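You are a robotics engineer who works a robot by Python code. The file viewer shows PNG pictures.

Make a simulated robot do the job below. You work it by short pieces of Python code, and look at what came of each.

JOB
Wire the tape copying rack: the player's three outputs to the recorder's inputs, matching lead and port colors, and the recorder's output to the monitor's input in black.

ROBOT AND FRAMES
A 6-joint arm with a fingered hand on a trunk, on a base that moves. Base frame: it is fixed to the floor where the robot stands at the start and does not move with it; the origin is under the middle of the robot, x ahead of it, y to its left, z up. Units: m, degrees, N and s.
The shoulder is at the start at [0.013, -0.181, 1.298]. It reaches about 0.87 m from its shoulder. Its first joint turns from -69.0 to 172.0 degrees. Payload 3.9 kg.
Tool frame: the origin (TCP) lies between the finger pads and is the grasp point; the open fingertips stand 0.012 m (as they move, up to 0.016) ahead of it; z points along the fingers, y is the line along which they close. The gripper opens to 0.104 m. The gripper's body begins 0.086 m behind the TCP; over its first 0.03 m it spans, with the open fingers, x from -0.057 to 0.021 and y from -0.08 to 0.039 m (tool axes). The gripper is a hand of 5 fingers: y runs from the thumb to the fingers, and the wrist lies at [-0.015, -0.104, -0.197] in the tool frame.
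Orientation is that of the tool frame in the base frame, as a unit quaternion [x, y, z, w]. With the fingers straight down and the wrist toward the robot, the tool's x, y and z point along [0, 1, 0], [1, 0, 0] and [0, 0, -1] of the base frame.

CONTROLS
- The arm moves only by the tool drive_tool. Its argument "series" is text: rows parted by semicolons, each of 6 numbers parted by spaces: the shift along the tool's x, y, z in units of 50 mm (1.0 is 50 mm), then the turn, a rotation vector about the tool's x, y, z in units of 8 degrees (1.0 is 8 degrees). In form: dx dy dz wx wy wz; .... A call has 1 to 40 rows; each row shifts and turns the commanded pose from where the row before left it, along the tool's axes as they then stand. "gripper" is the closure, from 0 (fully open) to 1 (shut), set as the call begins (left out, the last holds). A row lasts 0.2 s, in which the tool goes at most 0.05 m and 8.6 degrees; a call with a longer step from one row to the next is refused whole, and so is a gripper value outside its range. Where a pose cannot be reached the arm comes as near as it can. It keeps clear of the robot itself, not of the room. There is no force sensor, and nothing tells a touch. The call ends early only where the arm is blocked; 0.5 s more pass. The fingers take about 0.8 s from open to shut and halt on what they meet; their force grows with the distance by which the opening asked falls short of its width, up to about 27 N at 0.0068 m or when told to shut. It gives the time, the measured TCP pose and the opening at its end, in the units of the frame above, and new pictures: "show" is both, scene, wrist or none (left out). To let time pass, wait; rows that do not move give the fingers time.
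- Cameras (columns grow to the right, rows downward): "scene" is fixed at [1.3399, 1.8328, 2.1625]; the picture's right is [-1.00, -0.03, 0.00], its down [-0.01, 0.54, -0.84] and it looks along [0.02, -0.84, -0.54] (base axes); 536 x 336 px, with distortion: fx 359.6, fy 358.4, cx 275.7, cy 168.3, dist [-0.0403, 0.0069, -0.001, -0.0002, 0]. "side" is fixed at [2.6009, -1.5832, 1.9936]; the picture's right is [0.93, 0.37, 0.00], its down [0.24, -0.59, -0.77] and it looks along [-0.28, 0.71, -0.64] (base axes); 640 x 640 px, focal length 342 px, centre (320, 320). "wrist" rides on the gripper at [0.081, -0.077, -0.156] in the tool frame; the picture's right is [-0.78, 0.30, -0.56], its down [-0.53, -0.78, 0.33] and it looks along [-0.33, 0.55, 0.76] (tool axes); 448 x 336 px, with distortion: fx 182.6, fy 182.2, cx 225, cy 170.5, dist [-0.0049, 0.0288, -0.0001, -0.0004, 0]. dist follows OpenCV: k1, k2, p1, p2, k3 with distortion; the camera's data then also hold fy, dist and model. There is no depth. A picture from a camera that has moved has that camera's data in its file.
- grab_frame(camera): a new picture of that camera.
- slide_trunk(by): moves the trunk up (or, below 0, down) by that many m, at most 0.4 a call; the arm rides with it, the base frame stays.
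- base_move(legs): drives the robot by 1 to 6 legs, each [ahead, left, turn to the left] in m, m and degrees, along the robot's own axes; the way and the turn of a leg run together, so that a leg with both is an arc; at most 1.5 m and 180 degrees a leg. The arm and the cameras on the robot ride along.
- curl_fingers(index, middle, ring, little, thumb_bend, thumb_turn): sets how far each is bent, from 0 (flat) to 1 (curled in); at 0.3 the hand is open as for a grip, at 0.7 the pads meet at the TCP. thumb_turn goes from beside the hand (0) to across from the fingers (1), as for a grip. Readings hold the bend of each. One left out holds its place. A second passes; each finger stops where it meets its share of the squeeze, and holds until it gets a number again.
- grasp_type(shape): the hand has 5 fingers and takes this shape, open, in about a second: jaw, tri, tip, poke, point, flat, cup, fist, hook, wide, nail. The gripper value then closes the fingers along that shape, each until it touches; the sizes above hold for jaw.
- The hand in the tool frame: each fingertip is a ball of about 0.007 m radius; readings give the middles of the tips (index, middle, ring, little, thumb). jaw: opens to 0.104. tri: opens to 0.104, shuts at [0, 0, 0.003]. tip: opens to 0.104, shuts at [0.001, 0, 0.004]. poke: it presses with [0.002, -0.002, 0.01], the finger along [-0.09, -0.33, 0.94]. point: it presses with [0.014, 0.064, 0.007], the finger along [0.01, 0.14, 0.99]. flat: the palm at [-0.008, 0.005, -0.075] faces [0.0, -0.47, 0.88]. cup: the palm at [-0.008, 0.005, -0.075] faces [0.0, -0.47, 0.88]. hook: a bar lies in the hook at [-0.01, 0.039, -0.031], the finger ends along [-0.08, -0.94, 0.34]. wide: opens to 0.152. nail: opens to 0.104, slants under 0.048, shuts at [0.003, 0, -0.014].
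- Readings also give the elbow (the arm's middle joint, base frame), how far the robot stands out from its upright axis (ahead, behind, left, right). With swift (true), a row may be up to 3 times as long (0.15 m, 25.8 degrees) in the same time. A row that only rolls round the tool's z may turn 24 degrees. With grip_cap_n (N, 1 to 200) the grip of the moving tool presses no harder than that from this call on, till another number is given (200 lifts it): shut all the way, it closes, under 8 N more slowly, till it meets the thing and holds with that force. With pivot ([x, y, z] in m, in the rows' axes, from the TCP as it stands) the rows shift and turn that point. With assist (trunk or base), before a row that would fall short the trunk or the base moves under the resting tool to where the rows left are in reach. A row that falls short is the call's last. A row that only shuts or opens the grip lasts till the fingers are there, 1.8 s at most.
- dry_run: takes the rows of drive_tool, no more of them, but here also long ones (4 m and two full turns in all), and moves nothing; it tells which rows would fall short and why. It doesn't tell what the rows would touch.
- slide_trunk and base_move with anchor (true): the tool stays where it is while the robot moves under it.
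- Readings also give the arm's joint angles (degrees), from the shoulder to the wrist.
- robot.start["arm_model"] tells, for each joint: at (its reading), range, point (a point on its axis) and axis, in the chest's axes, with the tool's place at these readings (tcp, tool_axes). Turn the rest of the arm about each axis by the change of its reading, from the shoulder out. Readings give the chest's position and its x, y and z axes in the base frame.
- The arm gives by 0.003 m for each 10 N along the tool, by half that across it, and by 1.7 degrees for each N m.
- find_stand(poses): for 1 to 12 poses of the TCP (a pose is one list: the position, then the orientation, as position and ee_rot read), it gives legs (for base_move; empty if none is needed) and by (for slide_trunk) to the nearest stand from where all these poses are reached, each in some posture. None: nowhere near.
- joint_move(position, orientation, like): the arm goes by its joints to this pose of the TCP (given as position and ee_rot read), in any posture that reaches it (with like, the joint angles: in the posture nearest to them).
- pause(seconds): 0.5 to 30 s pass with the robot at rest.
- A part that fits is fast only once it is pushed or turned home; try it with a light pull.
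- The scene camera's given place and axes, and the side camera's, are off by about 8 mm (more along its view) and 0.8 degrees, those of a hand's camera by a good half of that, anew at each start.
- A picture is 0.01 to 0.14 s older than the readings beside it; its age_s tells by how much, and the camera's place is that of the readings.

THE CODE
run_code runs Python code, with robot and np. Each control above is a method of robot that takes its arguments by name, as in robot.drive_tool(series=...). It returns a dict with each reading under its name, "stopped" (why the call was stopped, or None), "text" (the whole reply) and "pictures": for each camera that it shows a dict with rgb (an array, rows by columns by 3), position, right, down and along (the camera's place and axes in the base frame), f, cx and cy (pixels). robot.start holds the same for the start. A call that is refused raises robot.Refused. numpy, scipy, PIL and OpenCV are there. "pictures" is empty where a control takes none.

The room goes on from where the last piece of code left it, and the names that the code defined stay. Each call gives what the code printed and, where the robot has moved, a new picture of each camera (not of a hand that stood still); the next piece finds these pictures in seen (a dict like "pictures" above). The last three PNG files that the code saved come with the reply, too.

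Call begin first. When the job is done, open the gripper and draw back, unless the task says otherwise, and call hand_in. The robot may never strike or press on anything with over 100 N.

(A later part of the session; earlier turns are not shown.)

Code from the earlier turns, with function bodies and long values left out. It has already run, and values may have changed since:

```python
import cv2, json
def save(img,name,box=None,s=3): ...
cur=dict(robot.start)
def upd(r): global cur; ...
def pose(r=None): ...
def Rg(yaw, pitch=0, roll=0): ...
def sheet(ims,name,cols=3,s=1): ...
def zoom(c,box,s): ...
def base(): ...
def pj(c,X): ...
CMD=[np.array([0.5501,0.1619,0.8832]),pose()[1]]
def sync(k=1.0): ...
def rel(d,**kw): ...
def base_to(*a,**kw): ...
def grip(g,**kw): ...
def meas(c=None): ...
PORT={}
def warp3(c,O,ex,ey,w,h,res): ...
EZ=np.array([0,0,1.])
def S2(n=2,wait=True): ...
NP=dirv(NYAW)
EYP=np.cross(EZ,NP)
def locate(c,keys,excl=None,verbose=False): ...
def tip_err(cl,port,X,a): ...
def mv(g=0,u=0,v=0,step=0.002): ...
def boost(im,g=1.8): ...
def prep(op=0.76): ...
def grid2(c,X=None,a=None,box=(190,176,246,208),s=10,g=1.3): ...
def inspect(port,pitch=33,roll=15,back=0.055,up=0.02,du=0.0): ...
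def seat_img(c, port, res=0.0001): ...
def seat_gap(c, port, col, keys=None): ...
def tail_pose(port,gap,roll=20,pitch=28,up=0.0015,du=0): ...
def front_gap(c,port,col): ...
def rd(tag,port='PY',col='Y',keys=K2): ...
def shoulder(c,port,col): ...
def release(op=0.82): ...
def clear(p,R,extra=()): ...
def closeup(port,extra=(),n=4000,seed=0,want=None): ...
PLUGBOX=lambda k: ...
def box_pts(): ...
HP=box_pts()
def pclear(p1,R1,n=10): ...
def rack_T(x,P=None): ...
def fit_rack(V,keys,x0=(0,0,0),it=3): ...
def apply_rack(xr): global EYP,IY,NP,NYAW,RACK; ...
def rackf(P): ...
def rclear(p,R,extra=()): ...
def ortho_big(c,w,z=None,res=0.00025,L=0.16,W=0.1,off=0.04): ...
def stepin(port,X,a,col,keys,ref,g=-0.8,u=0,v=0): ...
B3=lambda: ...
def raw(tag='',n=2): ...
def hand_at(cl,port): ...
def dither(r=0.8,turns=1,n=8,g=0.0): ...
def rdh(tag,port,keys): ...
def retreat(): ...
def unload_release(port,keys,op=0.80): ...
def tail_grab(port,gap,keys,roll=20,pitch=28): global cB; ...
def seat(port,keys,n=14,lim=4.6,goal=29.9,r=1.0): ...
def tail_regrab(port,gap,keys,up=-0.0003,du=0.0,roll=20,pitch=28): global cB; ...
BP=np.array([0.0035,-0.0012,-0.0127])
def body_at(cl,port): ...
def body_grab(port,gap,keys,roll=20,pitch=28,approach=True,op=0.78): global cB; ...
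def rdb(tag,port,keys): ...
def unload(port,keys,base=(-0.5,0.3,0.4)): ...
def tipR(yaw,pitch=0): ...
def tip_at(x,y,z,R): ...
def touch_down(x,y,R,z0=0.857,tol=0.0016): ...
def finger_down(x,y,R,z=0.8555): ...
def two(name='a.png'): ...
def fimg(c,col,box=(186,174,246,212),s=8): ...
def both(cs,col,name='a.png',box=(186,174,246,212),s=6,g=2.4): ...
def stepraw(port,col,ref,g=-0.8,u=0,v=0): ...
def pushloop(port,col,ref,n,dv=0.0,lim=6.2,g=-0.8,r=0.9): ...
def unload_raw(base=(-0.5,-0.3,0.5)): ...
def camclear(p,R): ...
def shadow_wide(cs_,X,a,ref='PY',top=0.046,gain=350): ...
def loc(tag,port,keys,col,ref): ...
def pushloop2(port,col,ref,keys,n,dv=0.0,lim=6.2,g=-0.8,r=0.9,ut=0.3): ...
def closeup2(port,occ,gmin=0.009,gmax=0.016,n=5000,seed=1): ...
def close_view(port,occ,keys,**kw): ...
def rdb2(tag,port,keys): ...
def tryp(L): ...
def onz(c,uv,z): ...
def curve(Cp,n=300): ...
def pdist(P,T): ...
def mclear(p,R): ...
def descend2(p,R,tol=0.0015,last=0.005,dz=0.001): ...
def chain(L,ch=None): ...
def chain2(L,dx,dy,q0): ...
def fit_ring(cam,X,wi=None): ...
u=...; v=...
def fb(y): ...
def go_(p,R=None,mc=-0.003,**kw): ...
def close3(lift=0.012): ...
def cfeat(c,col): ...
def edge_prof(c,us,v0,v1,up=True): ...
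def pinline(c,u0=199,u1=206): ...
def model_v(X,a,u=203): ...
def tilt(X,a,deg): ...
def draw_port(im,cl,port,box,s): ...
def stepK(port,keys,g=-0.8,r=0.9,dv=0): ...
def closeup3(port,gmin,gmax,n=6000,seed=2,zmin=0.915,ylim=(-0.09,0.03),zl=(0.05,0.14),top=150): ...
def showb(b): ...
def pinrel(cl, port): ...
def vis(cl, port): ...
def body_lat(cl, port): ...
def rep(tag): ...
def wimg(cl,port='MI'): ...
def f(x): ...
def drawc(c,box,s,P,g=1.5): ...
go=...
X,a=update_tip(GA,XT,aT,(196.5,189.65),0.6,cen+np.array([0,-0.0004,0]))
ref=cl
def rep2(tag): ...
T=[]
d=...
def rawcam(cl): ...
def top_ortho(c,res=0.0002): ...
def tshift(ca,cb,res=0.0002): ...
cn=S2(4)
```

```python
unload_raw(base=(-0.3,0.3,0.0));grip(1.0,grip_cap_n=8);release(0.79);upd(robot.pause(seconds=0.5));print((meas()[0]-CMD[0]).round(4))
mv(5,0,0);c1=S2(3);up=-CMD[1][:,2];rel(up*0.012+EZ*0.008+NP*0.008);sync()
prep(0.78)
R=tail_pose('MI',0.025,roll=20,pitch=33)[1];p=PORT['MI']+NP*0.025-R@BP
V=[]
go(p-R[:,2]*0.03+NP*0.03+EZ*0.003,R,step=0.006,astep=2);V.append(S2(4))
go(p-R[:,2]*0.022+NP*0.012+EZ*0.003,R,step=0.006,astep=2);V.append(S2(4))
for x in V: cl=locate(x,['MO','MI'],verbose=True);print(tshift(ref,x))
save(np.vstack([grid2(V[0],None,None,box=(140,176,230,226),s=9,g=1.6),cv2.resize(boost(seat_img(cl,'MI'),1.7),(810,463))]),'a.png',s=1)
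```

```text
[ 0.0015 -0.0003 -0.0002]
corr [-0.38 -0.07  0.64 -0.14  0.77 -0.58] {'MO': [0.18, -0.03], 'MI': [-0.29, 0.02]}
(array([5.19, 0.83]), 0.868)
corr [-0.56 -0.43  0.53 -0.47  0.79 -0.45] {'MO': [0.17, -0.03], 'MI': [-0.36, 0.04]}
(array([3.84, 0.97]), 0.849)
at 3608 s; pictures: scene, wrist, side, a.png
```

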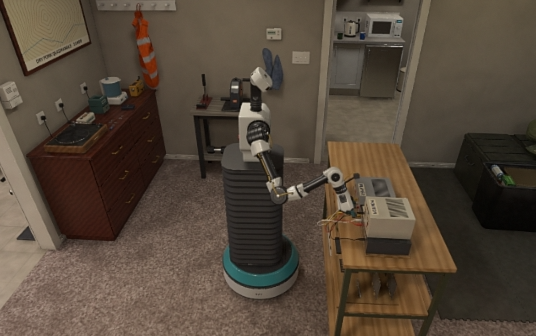

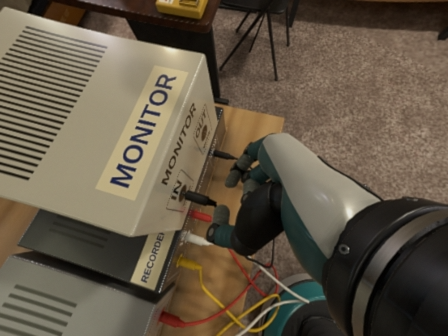

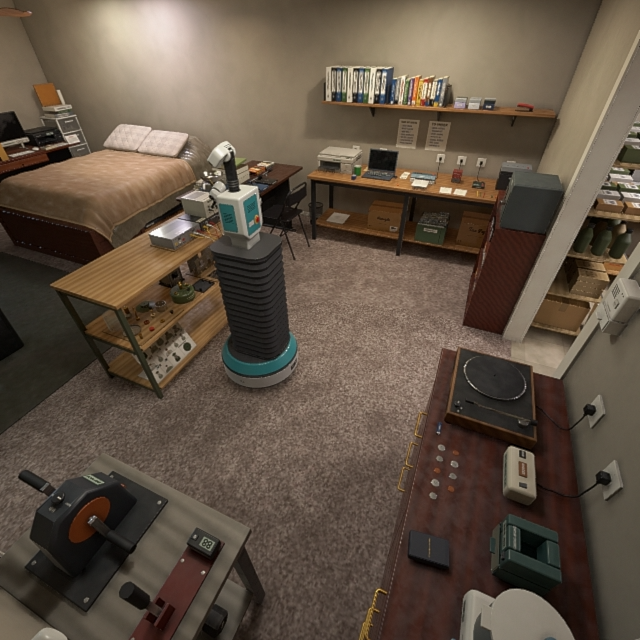

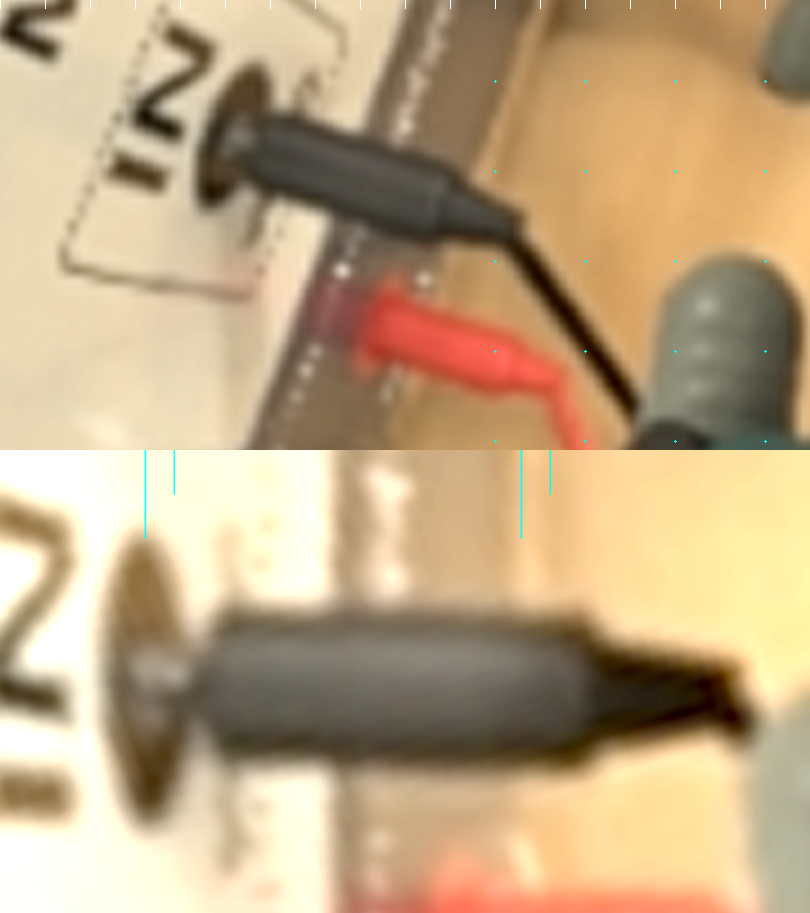

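```python
keys=['MO','MI']
c1,c2=body_grab('MI',0.0245,keys,roll=20,pitch=33,approach=False)
grip(1.0,grip_cap_n=12);upd(robot.pause(seconds=0.5));rdb2('12','MI',keys)
grip(1.0,grip_cap_n=22);upd(robot.pause(seconds=0.5));c,h,d=rdb2('22','MI',keys);O=[c]
for i in range(4):
    if cur['gripper_width']<0.0025: break
    mv(-0.8,0,0.05);c,h,d=rdb2(i,'MI',keys);O.append(c)
    if d[0]<-4:break
sheet([wimg(x) for x in [c2]+O],'a.png',3)
```

```text
clear 0.015
[25.13 -0.9   0.3 ] [-0.4  0.6 -0.2]
[24.86 -0.32 -0.13] [-0.6  0.7 -0. ]
[25.07 -0.4   0.24] [-0.8  0.8 -0.4] 0.0067 [0.0034, 0.0085, -0.0139] [0.003, -0.0132, -0.0152]
12 hand [25.27 -0.03  0.51] raw [25.6   0.3   0.01] cmd-raw [-1.3  0.1 -0.2] 0.0051 thumb [0.1 0. ] plug [-0.14 -0.25]
22 hand [24.71 -0.25  0.18] raw [24.8  -0.71 -0.26] cmd-raw [-0.5  1.1  0.1] 0.0049 thumb [ 0.55 -0.05] plug [ 0.27 -0.03]
0 hand [24.65 -0.2   0.02] raw [24.8  -0.68 -0.35] cmd-raw [-1.3  1.   0.3] 0.0049 thumb [ 0.55 -0.05] plug [ 0.17 -0.05]
1 hand [24.88 -0.32 -0.07] raw [25.02 -0.68 -0.56] cmd-raw [-2.4  1.   0.5] 0.0048 thumb [ 0.1  -0.15] plug [-0.03 -0.06]
2 hand [24.81 -0.21 -0.05] raw [24.99 -0.65 -0.41] cmd-raw [-3.1  1.   0.4] 0.0048 thumb [ 0.1 -0.1] plug [ 0.01 -0.05]
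3 hand [24.64  0.35 -0.31] raw [24.71  0.1  -0.45] cmd-raw [-3.6  0.3  0.5] 0.0048 thumb [ 0.15 -0.15] plug [-0.02 -0.11]
at 3624 s; pictures: scene, wrist, side, a.png
```

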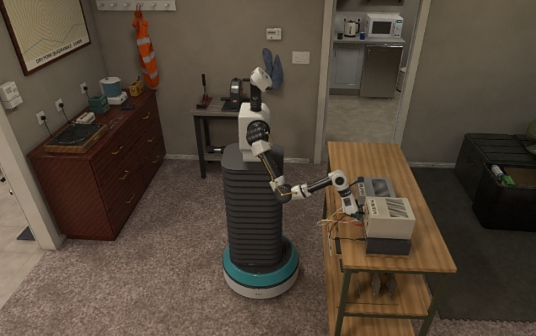

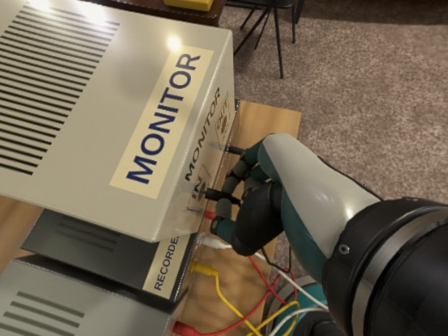

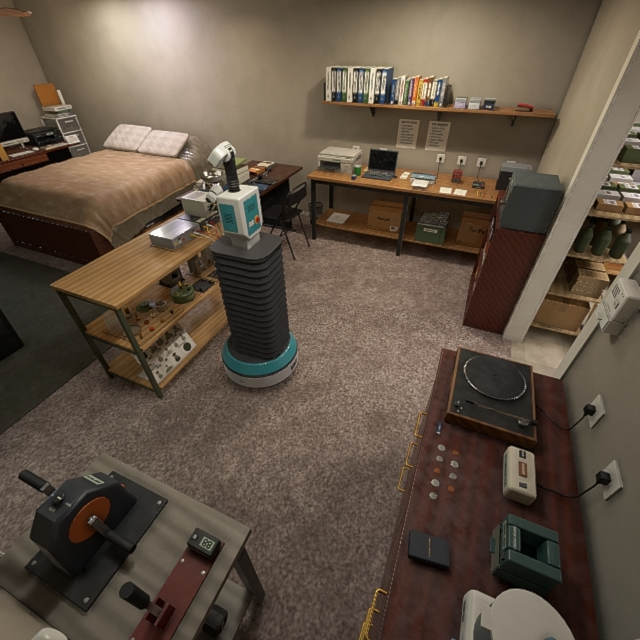

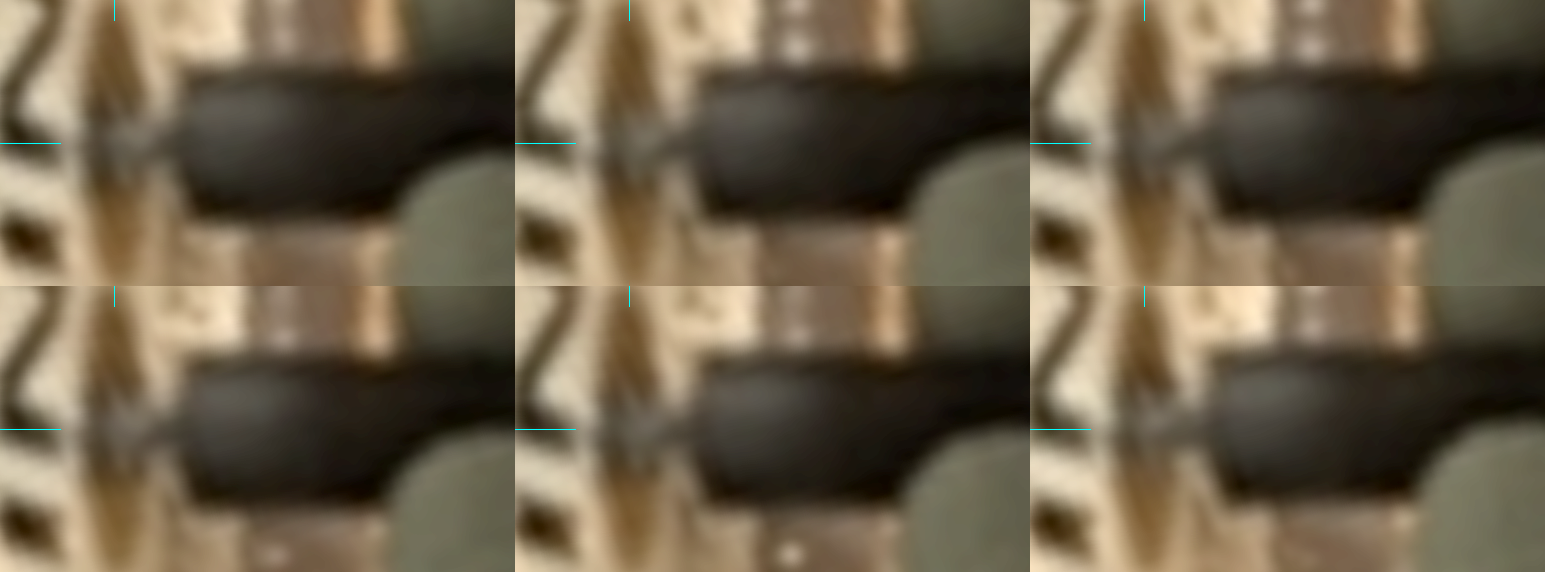

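```python
O=[c];dp=d[0]
for i in range(7):
    if cur['gripper_width']<0.0028: break
    dither(1.1,2,8,-0.55);c,h,d=rdb2(i,'MI',keys);O.append(c)
    if d[0]<-5.8 or h[0]<18.6:break
sheet([wimg(x) for x in O[-6:]],'a.png',3)
```

```text
0 hand [24.5   0.35  0.08] raw [24.48  0.26 -0.4 ] cmd-raw [-4.   0.1  0.4] 0.0049 thumb [ 0.3  -0.15] plug [ 0.2  -0.15]
1 hand [24.44  0.37  0.23] raw [24.36  1.22 -0.15] cmd-raw [-4.4 -0.9  0.2] 0.0048 thumb [ 0.15 -0.1 ] plug [ 0.1  -0.18]
2 hand [23.99 -0.01  0.29] raw [23.24  0.57  0.49] cmd-raw [-3.8 -0.2 -0.4] 0.0048 thumb [ 0.05 -0.15] plug [ 0.04 -0.14]
3 hand [23.75  0.4   0.66] raw [22.93  1.02  0.64] cmd-raw [-4.1 -0.7 -0.6] 0.0048 thumb [ 0.1 -0.1] plug [ 0.19 -0.31]
4 hand [23.57  0.29  0.48] raw [22.44  1.12  0.49] cmd-raw [-4.1 -0.8 -0.4] 0.0049 thumb [ 0.05 -0.1 ] plug [ 0.17 -0.21]
5 hand [23.28  0.25  0.42] raw [22.92  0.79  0.04] cmd-raw [-5.2 -0.4  0. ] 0.0052 thumb [-0.25 -0.2 ] plug [ 0.06 -0.19]
6 hand [22.93  0.24  0.15] raw [23.37  0.64 -0.38] cmd-raw [-6.2 -0.3  0.4] 0.0054 thumb [-0.5 -0.3] plug [ 0.11 -0.02]
at 3652 s; pictures: scene, wrist, side, a.png
```

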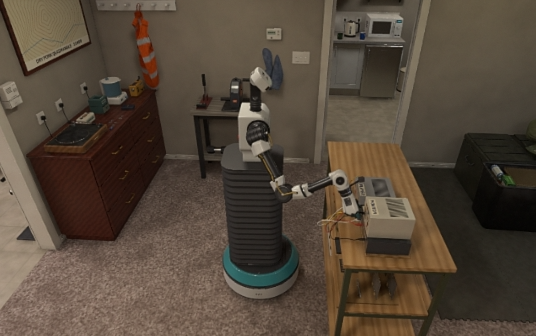

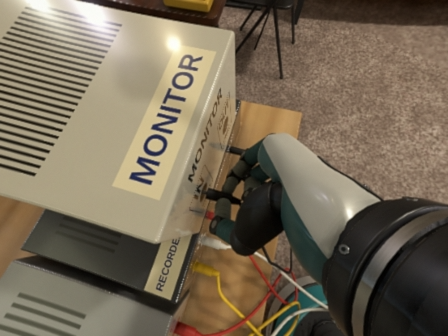

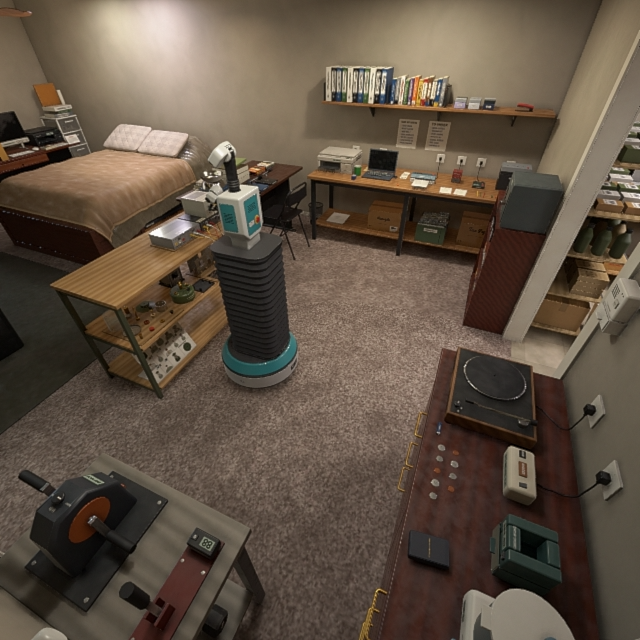

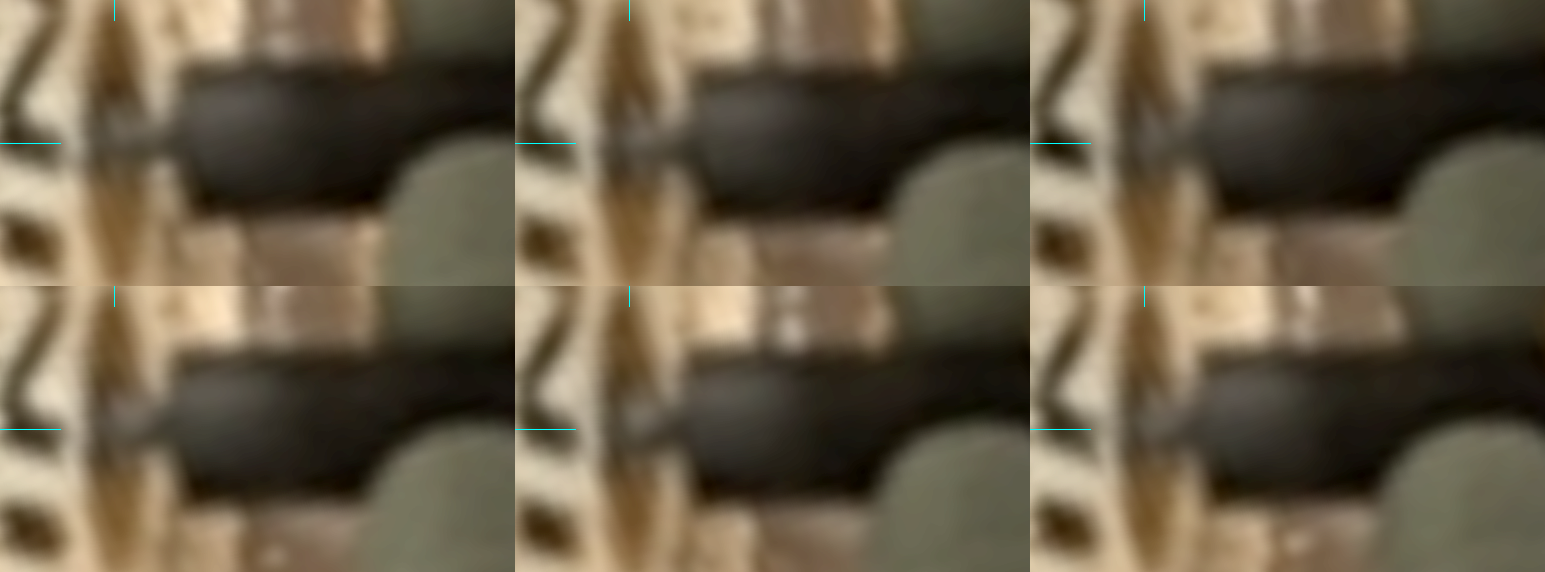

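```python
O=[c];cmdg=lambda: (CMD[0]+CMD[1]@BP-PORT['MI'])@NP*1e3
for i in range(7):
    if cur['gripper_width']<0.0028: break
    lag=h[0]-cmdg();dither(1.35,2,8,-0.15 if lag>5.6 else -0.5);c,h,d=rdb2('%d lag %.1f'%(i,lag),'MI',keys);O.append(c)
    if h[0]<18.8:break
sheet([wimg(x) for x in O[-6:]],'a.png',3)
```

```text
0 lag 5.8 hand [22.2   0.47  0.97] raw [22.17  0.87  0.2 ] cmd-raw [-5.1 -0.5 -0.2] 0.0053 thumb [-0.45 -0.2 ] plug [-0.2  -0.21]
1 lag 5.2 hand [20.76  1.3  -0.32] raw [21.48  0.99  0.05] cmd-raw [-4.9 -0.6  0. ] 0.0053 thumb [-0.35 -0.15] plug [-0.21 -0.17]
2 lag 4.3 hand [21.27  1.07  0.12] raw [21.19  1.12  0.15] cmd-raw [-5.1 -0.8 -0.1] 0.0047 thumb [-0.3  -0.15] plug [-0.09 -0.23]
3 lag 5.3 hand [19.03  0.89 -0.02] raw [19.57  0.46  0.47] cmd-raw [-4.  -0.1 -0.4] 0.0048 thumb [-0.4  -0.25] plug [ 0.04 -0.14]
4 lag 3.5 hand [18.53  1.3   0.06] raw [19.01  0.98  0.63] cmd-raw [-4.  -0.6 -0.6] 0.0047 thumb [-0.25 -0.2 ] plug [-0.23 -0.28]
at 3673 s; pictures: scene, wrist, side, a.png
```

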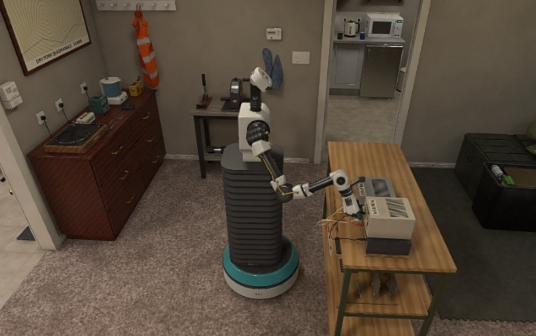

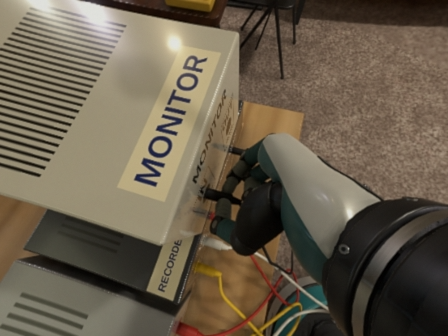

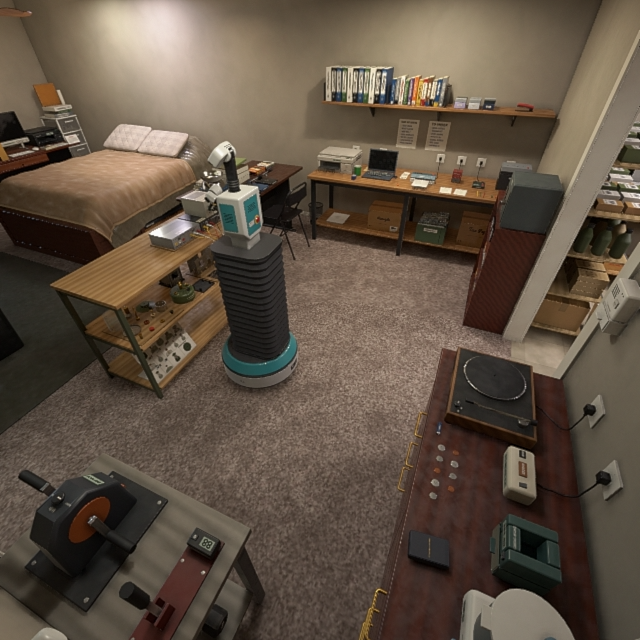

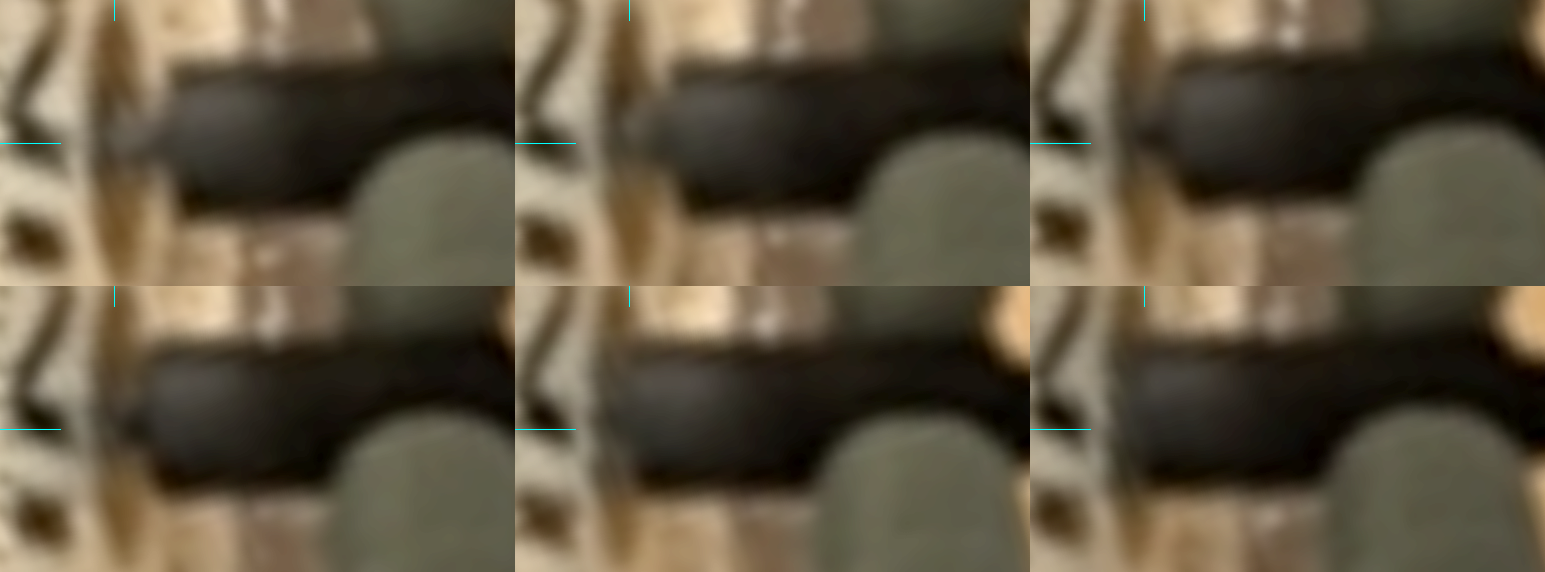

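```python
O=[c]
def topx(c):
    # image place of the monitor's label along the plug axis: a steady measure of how far the hand has come
    A=O[0]['rgb'].astype(np.float32).mean(2);B=c['rgb'].astype(np.float32).mean(2);s=8
    za=cv2.resize(A[70:190,130:205],None,fx=s,fy=s,interpolation=cv2.INTER_CUBIC);zb=cv2.resize(B[60:200,120:215],None,fx=s,fy=s,interpolation=cv2.INTER_CUBIC)
    m=cv2.matchTemplate(zb,za,cv2.TM_CCOEFF_NORMED);j,i=np.unravel_index(m.argmax(),m.shape);return round((np.array([i/s-10,j/s-10])@[0.96,0.28])/1.7,2)
mv(0,-0.4,0)
for i in range(4):
    if cur['gripper_width']<0.0028: break
    dither(1.2,2,8,-0.3);c,h,d=rdb2(i,'MI',keys);O.append(c);print('    advance by label',topx(c))
sheet([wimg(x) for x in O],'a.png',3)
```

```text
0 hand [18.29  1.08  0.12] raw [18.77  0.74  0.68] cmd-raw [-4.1 -0.8 -0.6] 0.0048 thumb [-0.25 -0.3 ] plug [-0.19 -0.06]
    advance by label 0.26
1 hand [17.61  0.66  0.5 ] raw [18.11  0.27  1.03] cmd-raw [-3.7 -0.3 -1. ] 0.0045 thumb [-0.1 -0.3] plug [0.24 0.07]
    advance by label 0.92
2 hand [17.29  0.7   0.9 ] raw [17.77  0.29  1.43] cmd-raw [-3.6 -0.3 -1.4] 0.0044 thumb [ 0.1  -0.25] plug [0.24 0.07]
    advance by label 1.33
3 hand [17.3   0.63  0.75] raw [17.79  0.04  1.2 ] cmd-raw [-4.  -0.1 -1.1] 0.0044 thumb [ 0.2 -0.3] plug [0.1  0.03]
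    advance by label 1.49
at 3689 s; pictures: scene, wrist, side, a.png
```

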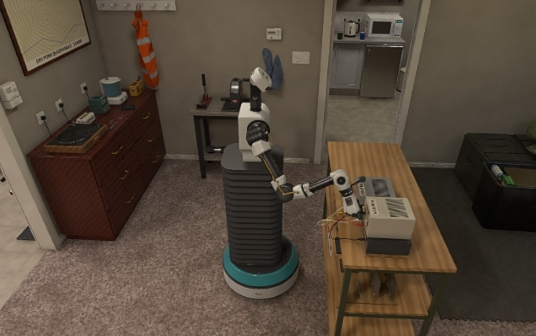

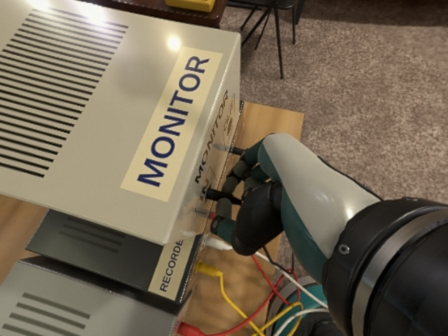

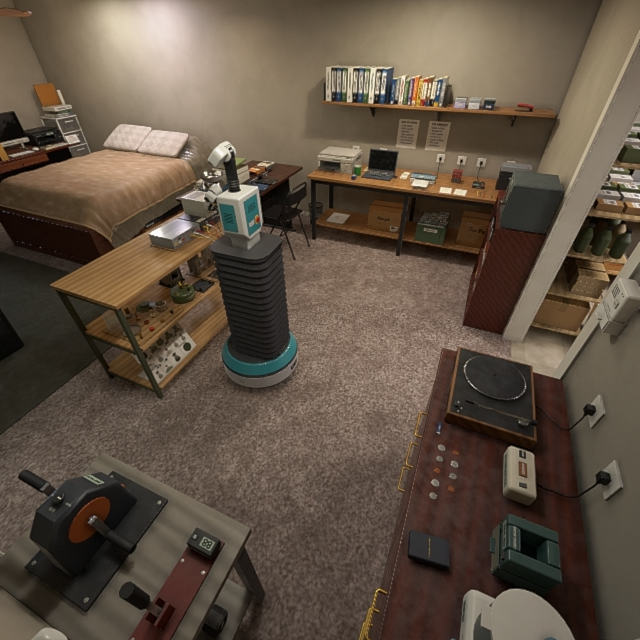

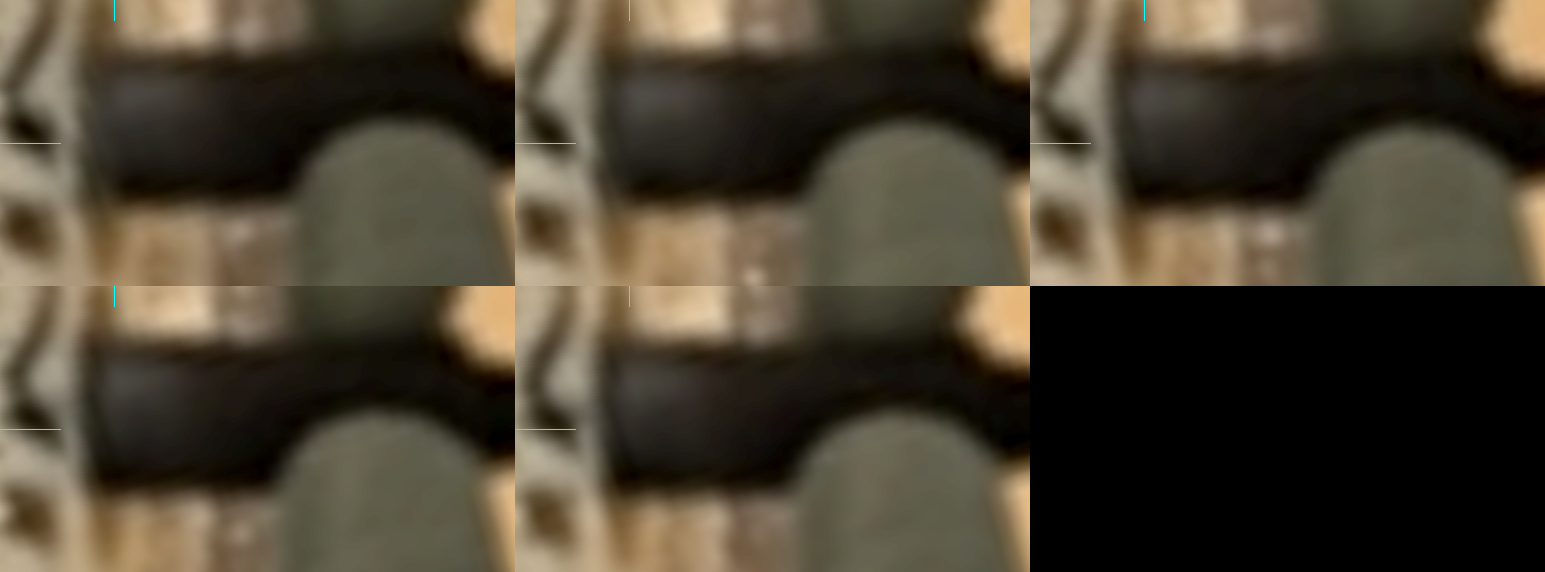

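```python
unload_raw(base=(-0.6,0.3,0.0));grip(1.0,grip_cap_n=8);release(0.79);upd(robot.pause(seconds=0.5));print((meas()[0]-CMD[0]).round(4))
mv(5,0,0);retreat();sync();prep(0.8)
c=S2(4);cl=locate(c,['MO','MI'],verbose=True)
b=closeup3('MI',0.012,0.022,zmin=0.97,zl=(0.10,0.16),ylim=(-0.10,0.02),n=8000)
if b: showb(b)
b2=closeup3('MI',0.008,0.02,zmin=0.945,zl=(0.02,0.09),ylim=(-0.13,-0.07),n=12000)
if b2: showb(b2)
save(cv2.resize(boost(seat_img(cl,'MI'),1.7),(810,463)),'a.png',s=1)
```

```text
[ 0.0003 -0.0003  0.0015]
corr [ 0.31 -0.82 -0.21 -1.37 -0.48 -0.79] {'MO': [0.38, 0.08], 'MI': [-0.18, -0.02]}
111
0.094 [1.055 0.458 0.993] [-155.  -34.   10.] [ 59. 223.] 0.024 [0.94  0.329 1.094] [0.963 0.218 0.976]
219
0.063 [1.059 0.485 0.978] [-155.  -45.   10.] [ 54. 199.] 0.01 [0.937 0.34  1.044] [0.96  0.236 0.949]
at 3700 s; pictures: scene, wrist, side, a.png
```

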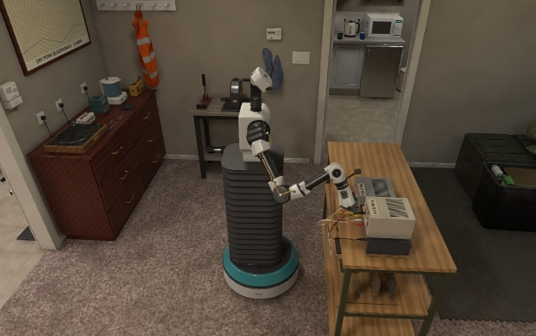

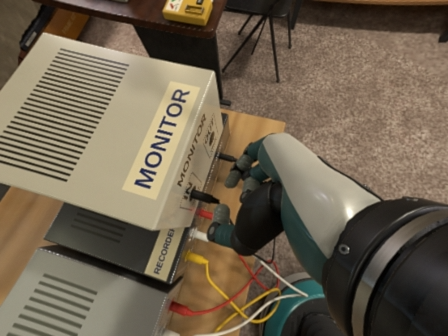

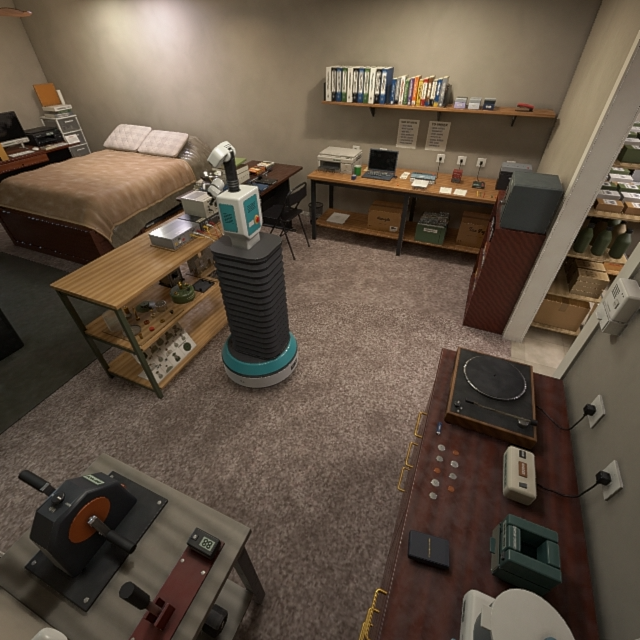

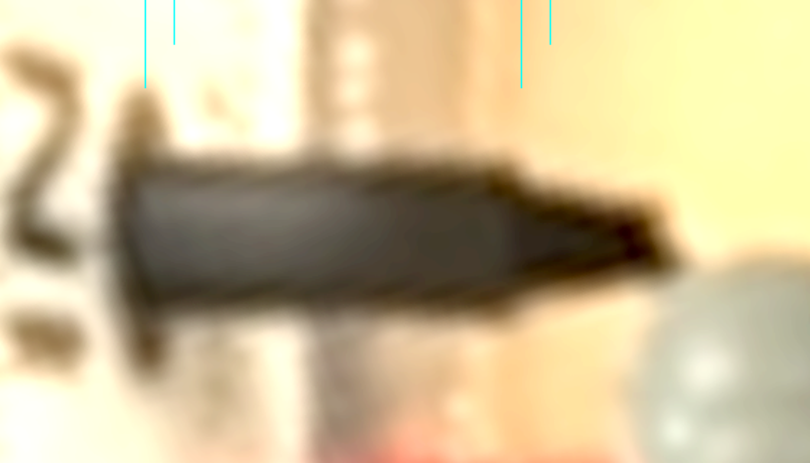

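```python
p,R=b[1]+[0.002,0,0.02],b[2]
chain([(CMD[0]+[0.04,0.0,0.03],CMD[1]),(p+[0.01,0,0.03],R),(p,R)])
go(CMD[0]+[0.04,0.0,0.03],CMD[1],step=0.01);go(p+[0.01,0,0.03],R,step=0.01,astep=3);go(p,R,step=0.008)
c=S2(5)
try: cl=locate(c,['MO','MI'],verbose=True)
except Exception as e: cl=c
u,v=pj(cl,PORT['MI']+NP*0.012)[0]
save(np.vstack([cv2.resize(boost(seat_img(cl,'MI'),1.5),(810,463)),cv2.resize(boost(zoom(c,(u-45,v-30,u+45,v+30),9),1.5),(810,540))]),'a.png',s=1)
```

```text
[1.005 0.414 1.055] (array([  19.,   47.,    0.,  113.,   26., -103.,  117.]), np.float64(0.054)) 11.9 0.074
[1.067 0.458 1.043] None 0.33 0.057
Traceback (most recent call last):
  File "code332", line 3, in <module>
    go(CMD[0]+[0.04,0.0,0.03],CMD[1],step=0.01);go(p+[0.01,0,0.03],R,step=0.01,astep=3);go(p,R,step=0.008)
                                                ~~^^^^^^^^^^^^^^^^^^^^^^^^^^^^^^^^^^^^^
  File "code115", line 21, in go
    if q is None: raise Exception('path fails at %.2f'%m)
                  ^^^^^^^^^^^^^^^^^^^^^^^^^^^^^^^^^^^^^^^
Exception: path fails at 0.33
at 3701 s; pictures: scene, wrist, side
```

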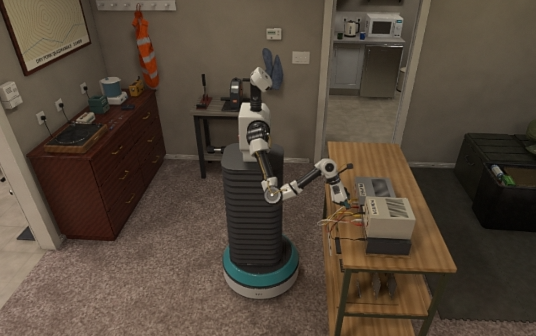

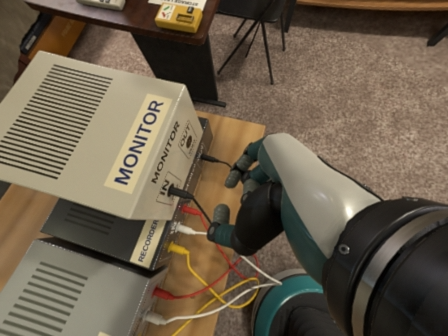

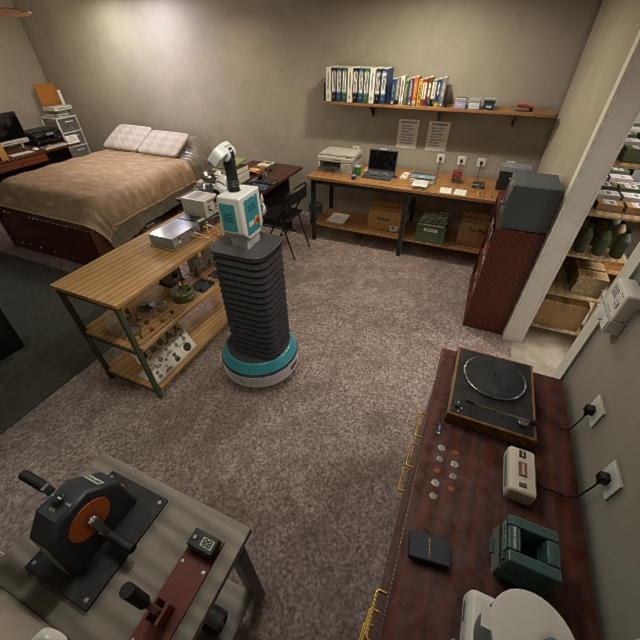

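```python
go(np.array((0.99,0.41,1.055)),Rg(180,36,10),step=0.01,astep=3)
r=upd(robot.base_move(legs=[[-0.09,0,0]],anchor=True));upd(robot.pause(seconds=0.5));sync();print(base(),pose()[0])
chain([(p+[0.01,0,0.03],R),(p,R)]);print(pclear(p+[0.01,0,0.03],R))
go(p+[0.01,0,0.03],R,step=0.01,astep=3);go(p,R,step=0.008)
c=S2(5)
try: cl=locate(c,['MO','MI'],verbose=True)
except Exception as e: cl=c
u,v=pj(cl,PORT['MI']+NP*0.012)[0]
save(np.vstack([cv2.resize(boost(seat_img(cl,'MI'),1.5),(810,463)),cv2.resize(boost(zoom(c,(u-45,v-30,u+45,v+30),9),1.5),(810,540))]),'a.png',s=1)
```

```text
[   1.5876   -0.0481 -179.7   ] [0.9881 0.4113 1.0531]
[1.067 0.458 1.043] (array([  47.,   12.,    0.,   54.,  -64., -102.,   92.]), np.float64(0.095)) 12.62 0.057
[1.057 0.458 1.013] (array([  47.,   11.,    0.,   47.,  -64., -100.,   98.]), np.float64(0.084)) 12.81 0.033
0.05704031830124729
corr [ 0.17 -1.32  0.78  0.61 -0.11 -2.87] {'MO': [0.24, -0.08], 'MI': [-0.06, 0.04]}
at 3712 s; pictures: scene, wrist, side, a.png
```

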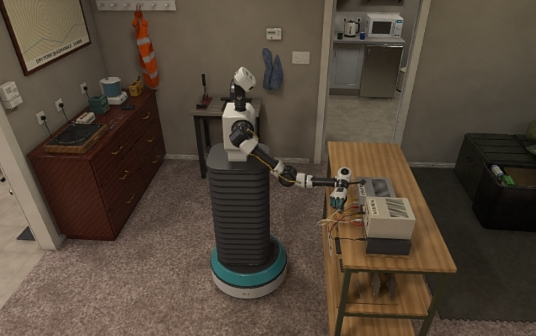

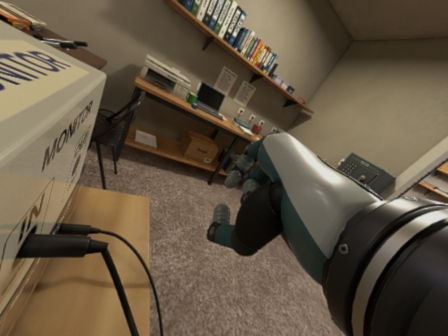

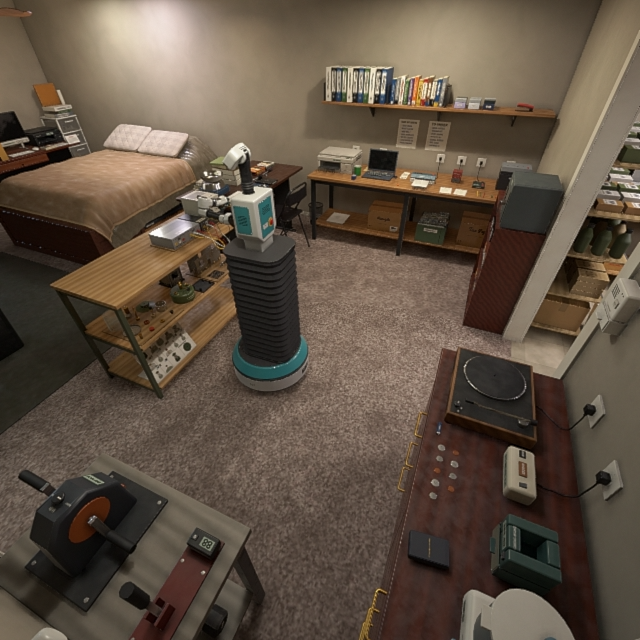

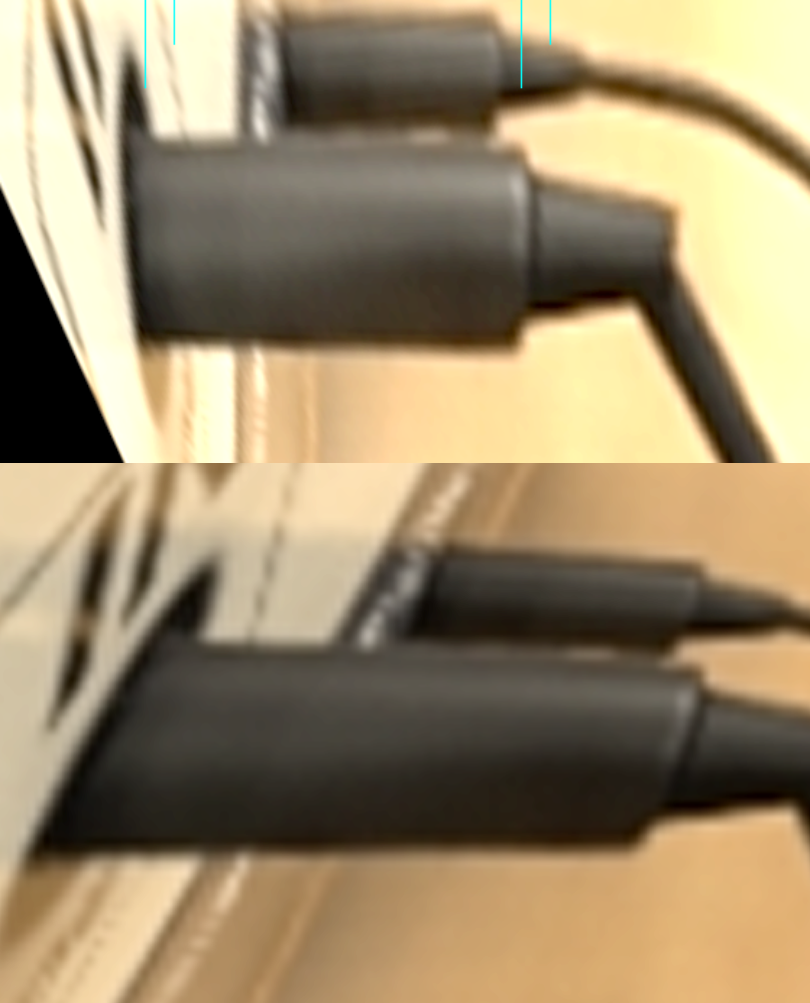

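```python
go(CMD[0]+[0.01,-0.02,0.04],CMD[1],step=0.01)
base_to(1.55,-0.12,180);print(base(),pose()[0])
b=closeup3('RW',0.008,0.02,zmin=0.935,zl=(0.07,0.20),ylim=(-0.10,-0.02),n=12000);showb(b)
Pw=b[1]+HP@b[2].T;print('nearest to MI plug',np.linalg.norm(Pw-(PORT['MI']+NP*0.03),axis=1).min())
```

```text
base [1.546, -0.1153, -180.0] tcp [1.0312, 0.3673, 1.0529]
[   1.546    -0.1151 -180.    ] [1.0303 0.3657 1.0522]
11
0.146 [1.002 0.435 0.95 ] [-170.  -20.   12.] [110. 287.] 0.043 [0.933 0.306 1.087] [0.969 0.209 0.942]
nearest to MI plug 0.030486096188880502
at 3716 s; pictures: scene, wrist, side
```

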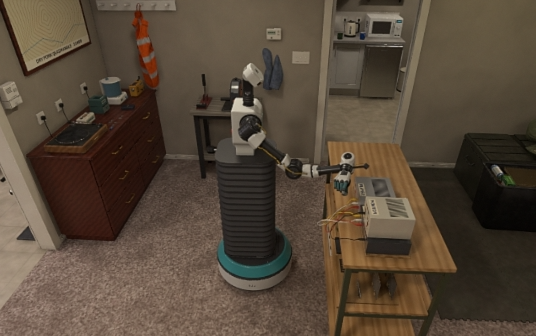

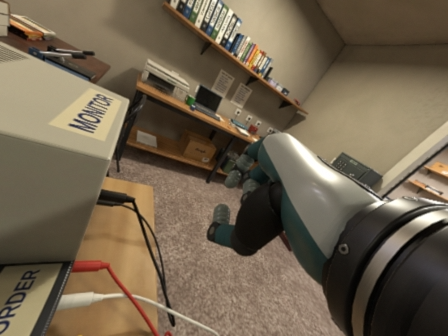

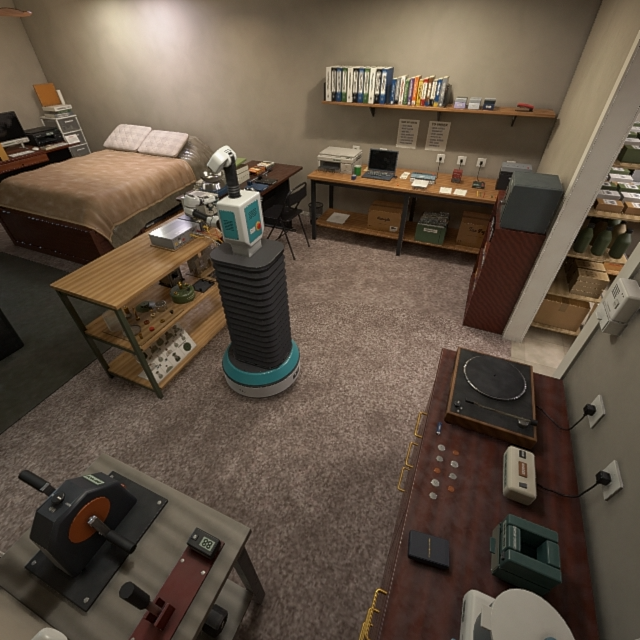

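```python
R=b[2];p1=b[1]+[0.0,-0.095,0.0];p2=b[1]+[-0.007,-0.235,0.0]
base_to(1.53,-0.22,180)
chain([(p1+[0.005,0,0.05],R),(p1,R)]);print(pclear(p1+[0.005,0,0.05],R))
go(p1+[0.005,0,0.05],R,step=0.012,astep=3);go(p1,R,step=0.008);cA=S2(6)
go(p1+[0.005,0,0.03],R,step=0.01)
base_to(1.53,-0.36,180)
chain([(p2,R)]);go(p2,R,step=0.008);cB2=S2(6)
def strip3(c,ports):
    O=(PORT[ports[0]]+PORT[ports[-1]])/2+NP*0.018
    im=boost(warp3(c,O,NP,EYP,0.056,0.105,0.0001),1.35).copy();h,w_=im.shape[:2]
    for g_ in (0,26): x=int(w_/2+(g_-18)*10);cv2.line(im,(x,0),(x,40),(0,255,255),1);cv2.line(im,(x,h-40),(x,h),(0,255,255),1)
    for k in range(1,3):
        y=int(h/2+(k-1.5)*360)
        for g_ in (0,26): x=int(w_/2+(g_-18)*10);cv2.line(im,(x,y-20),(x,y+20),(0,255,255),1)
    return im
save(np.hstack([strip3(cA,['RY','RW','RR']),strip3(cB2,['PY','PW','PR'])]),'a.png',s=1)
```

```text
base [1.5321, -0.2207, -179.8] tcp [1.0148, 0.2617, 1.0538]
[1.007 0.34  1.   ] (array([ 38.,  22.,   0.,  67., -39., -90.,  85.]), np.float64(0.107)) 11.92 0.07
[1.002 0.34  0.95 ] (array([ 36.,  21.,   0.,  60., -40., -84.,  91.]), np.float64(0.099)) 25.5 0.057
0.06989421202554826
base [1.533, -0.3611, -179.9] tcp [1.0067, 0.2031, 0.9807]
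[0.995 0.2   0.95 ] (array([ 38.,  20.,   0.,  58., -41., -84.,  92.]), np.float64(0.096)) 27.15 0.057
at 3728 s; pictures: scene, wrist, side, a.png
```

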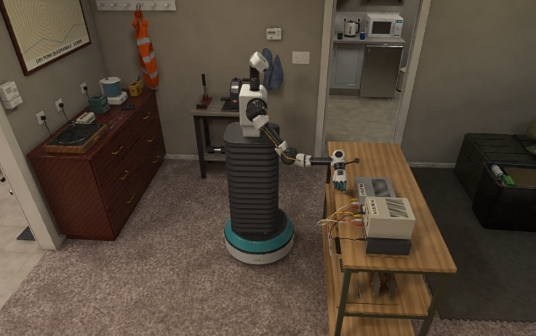

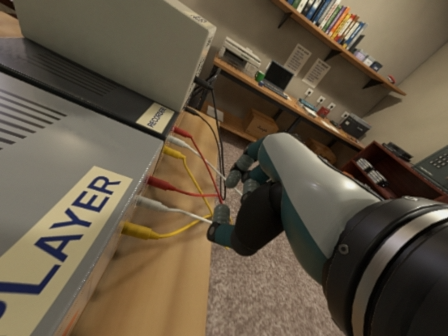

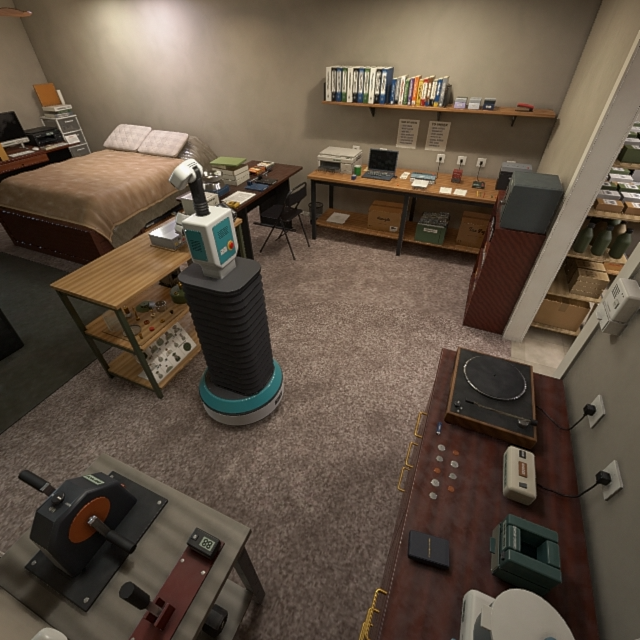

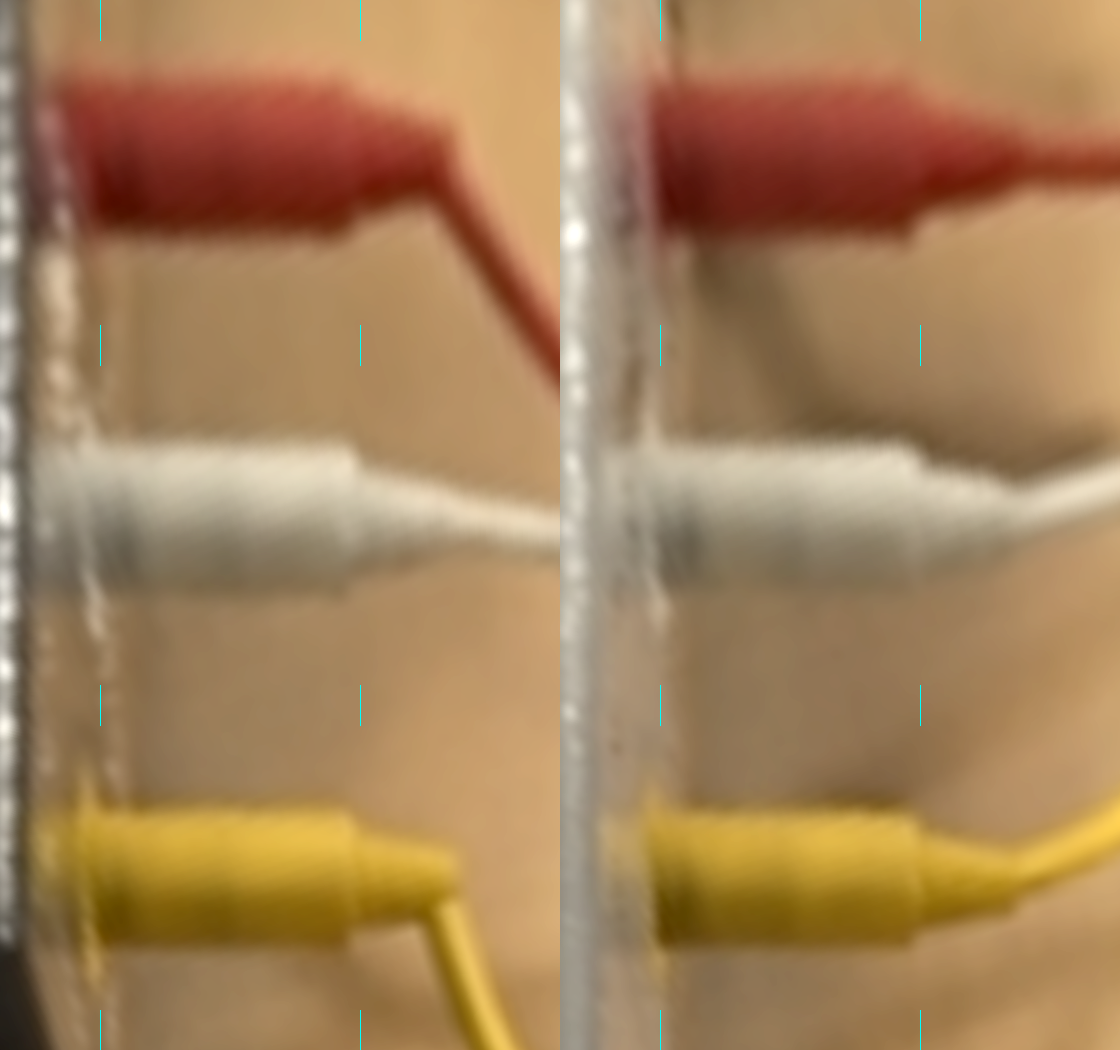

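```python
print(CMD)
r=go(CMD[0]+np.array([0.02,0,0.09]),CMD[1],step=0.012)
print(pose() if callable(pose) else pose)
print(base() if callable(base) else base)
```

```text
[array([0.9954, 0.2007, 0.9505]), array([[-0.9762,  0.1656, -0.1402],
       [ 0.1026,  0.9218,  0.3739],
       [ 0.1912,  0.3506, -0.9168]])]
(array([1.0165, 0.2023, 1.041 ]), array([[-0.9757,  0.1668, -0.1423],
       [ 0.1028,  0.9212,  0.3752],
       [ 0.1937,  0.3514, -0.916 ]]))
[   1.533   -0.361 -179.9  ]
at 3730 s; pictures: scene, wrist, side
```

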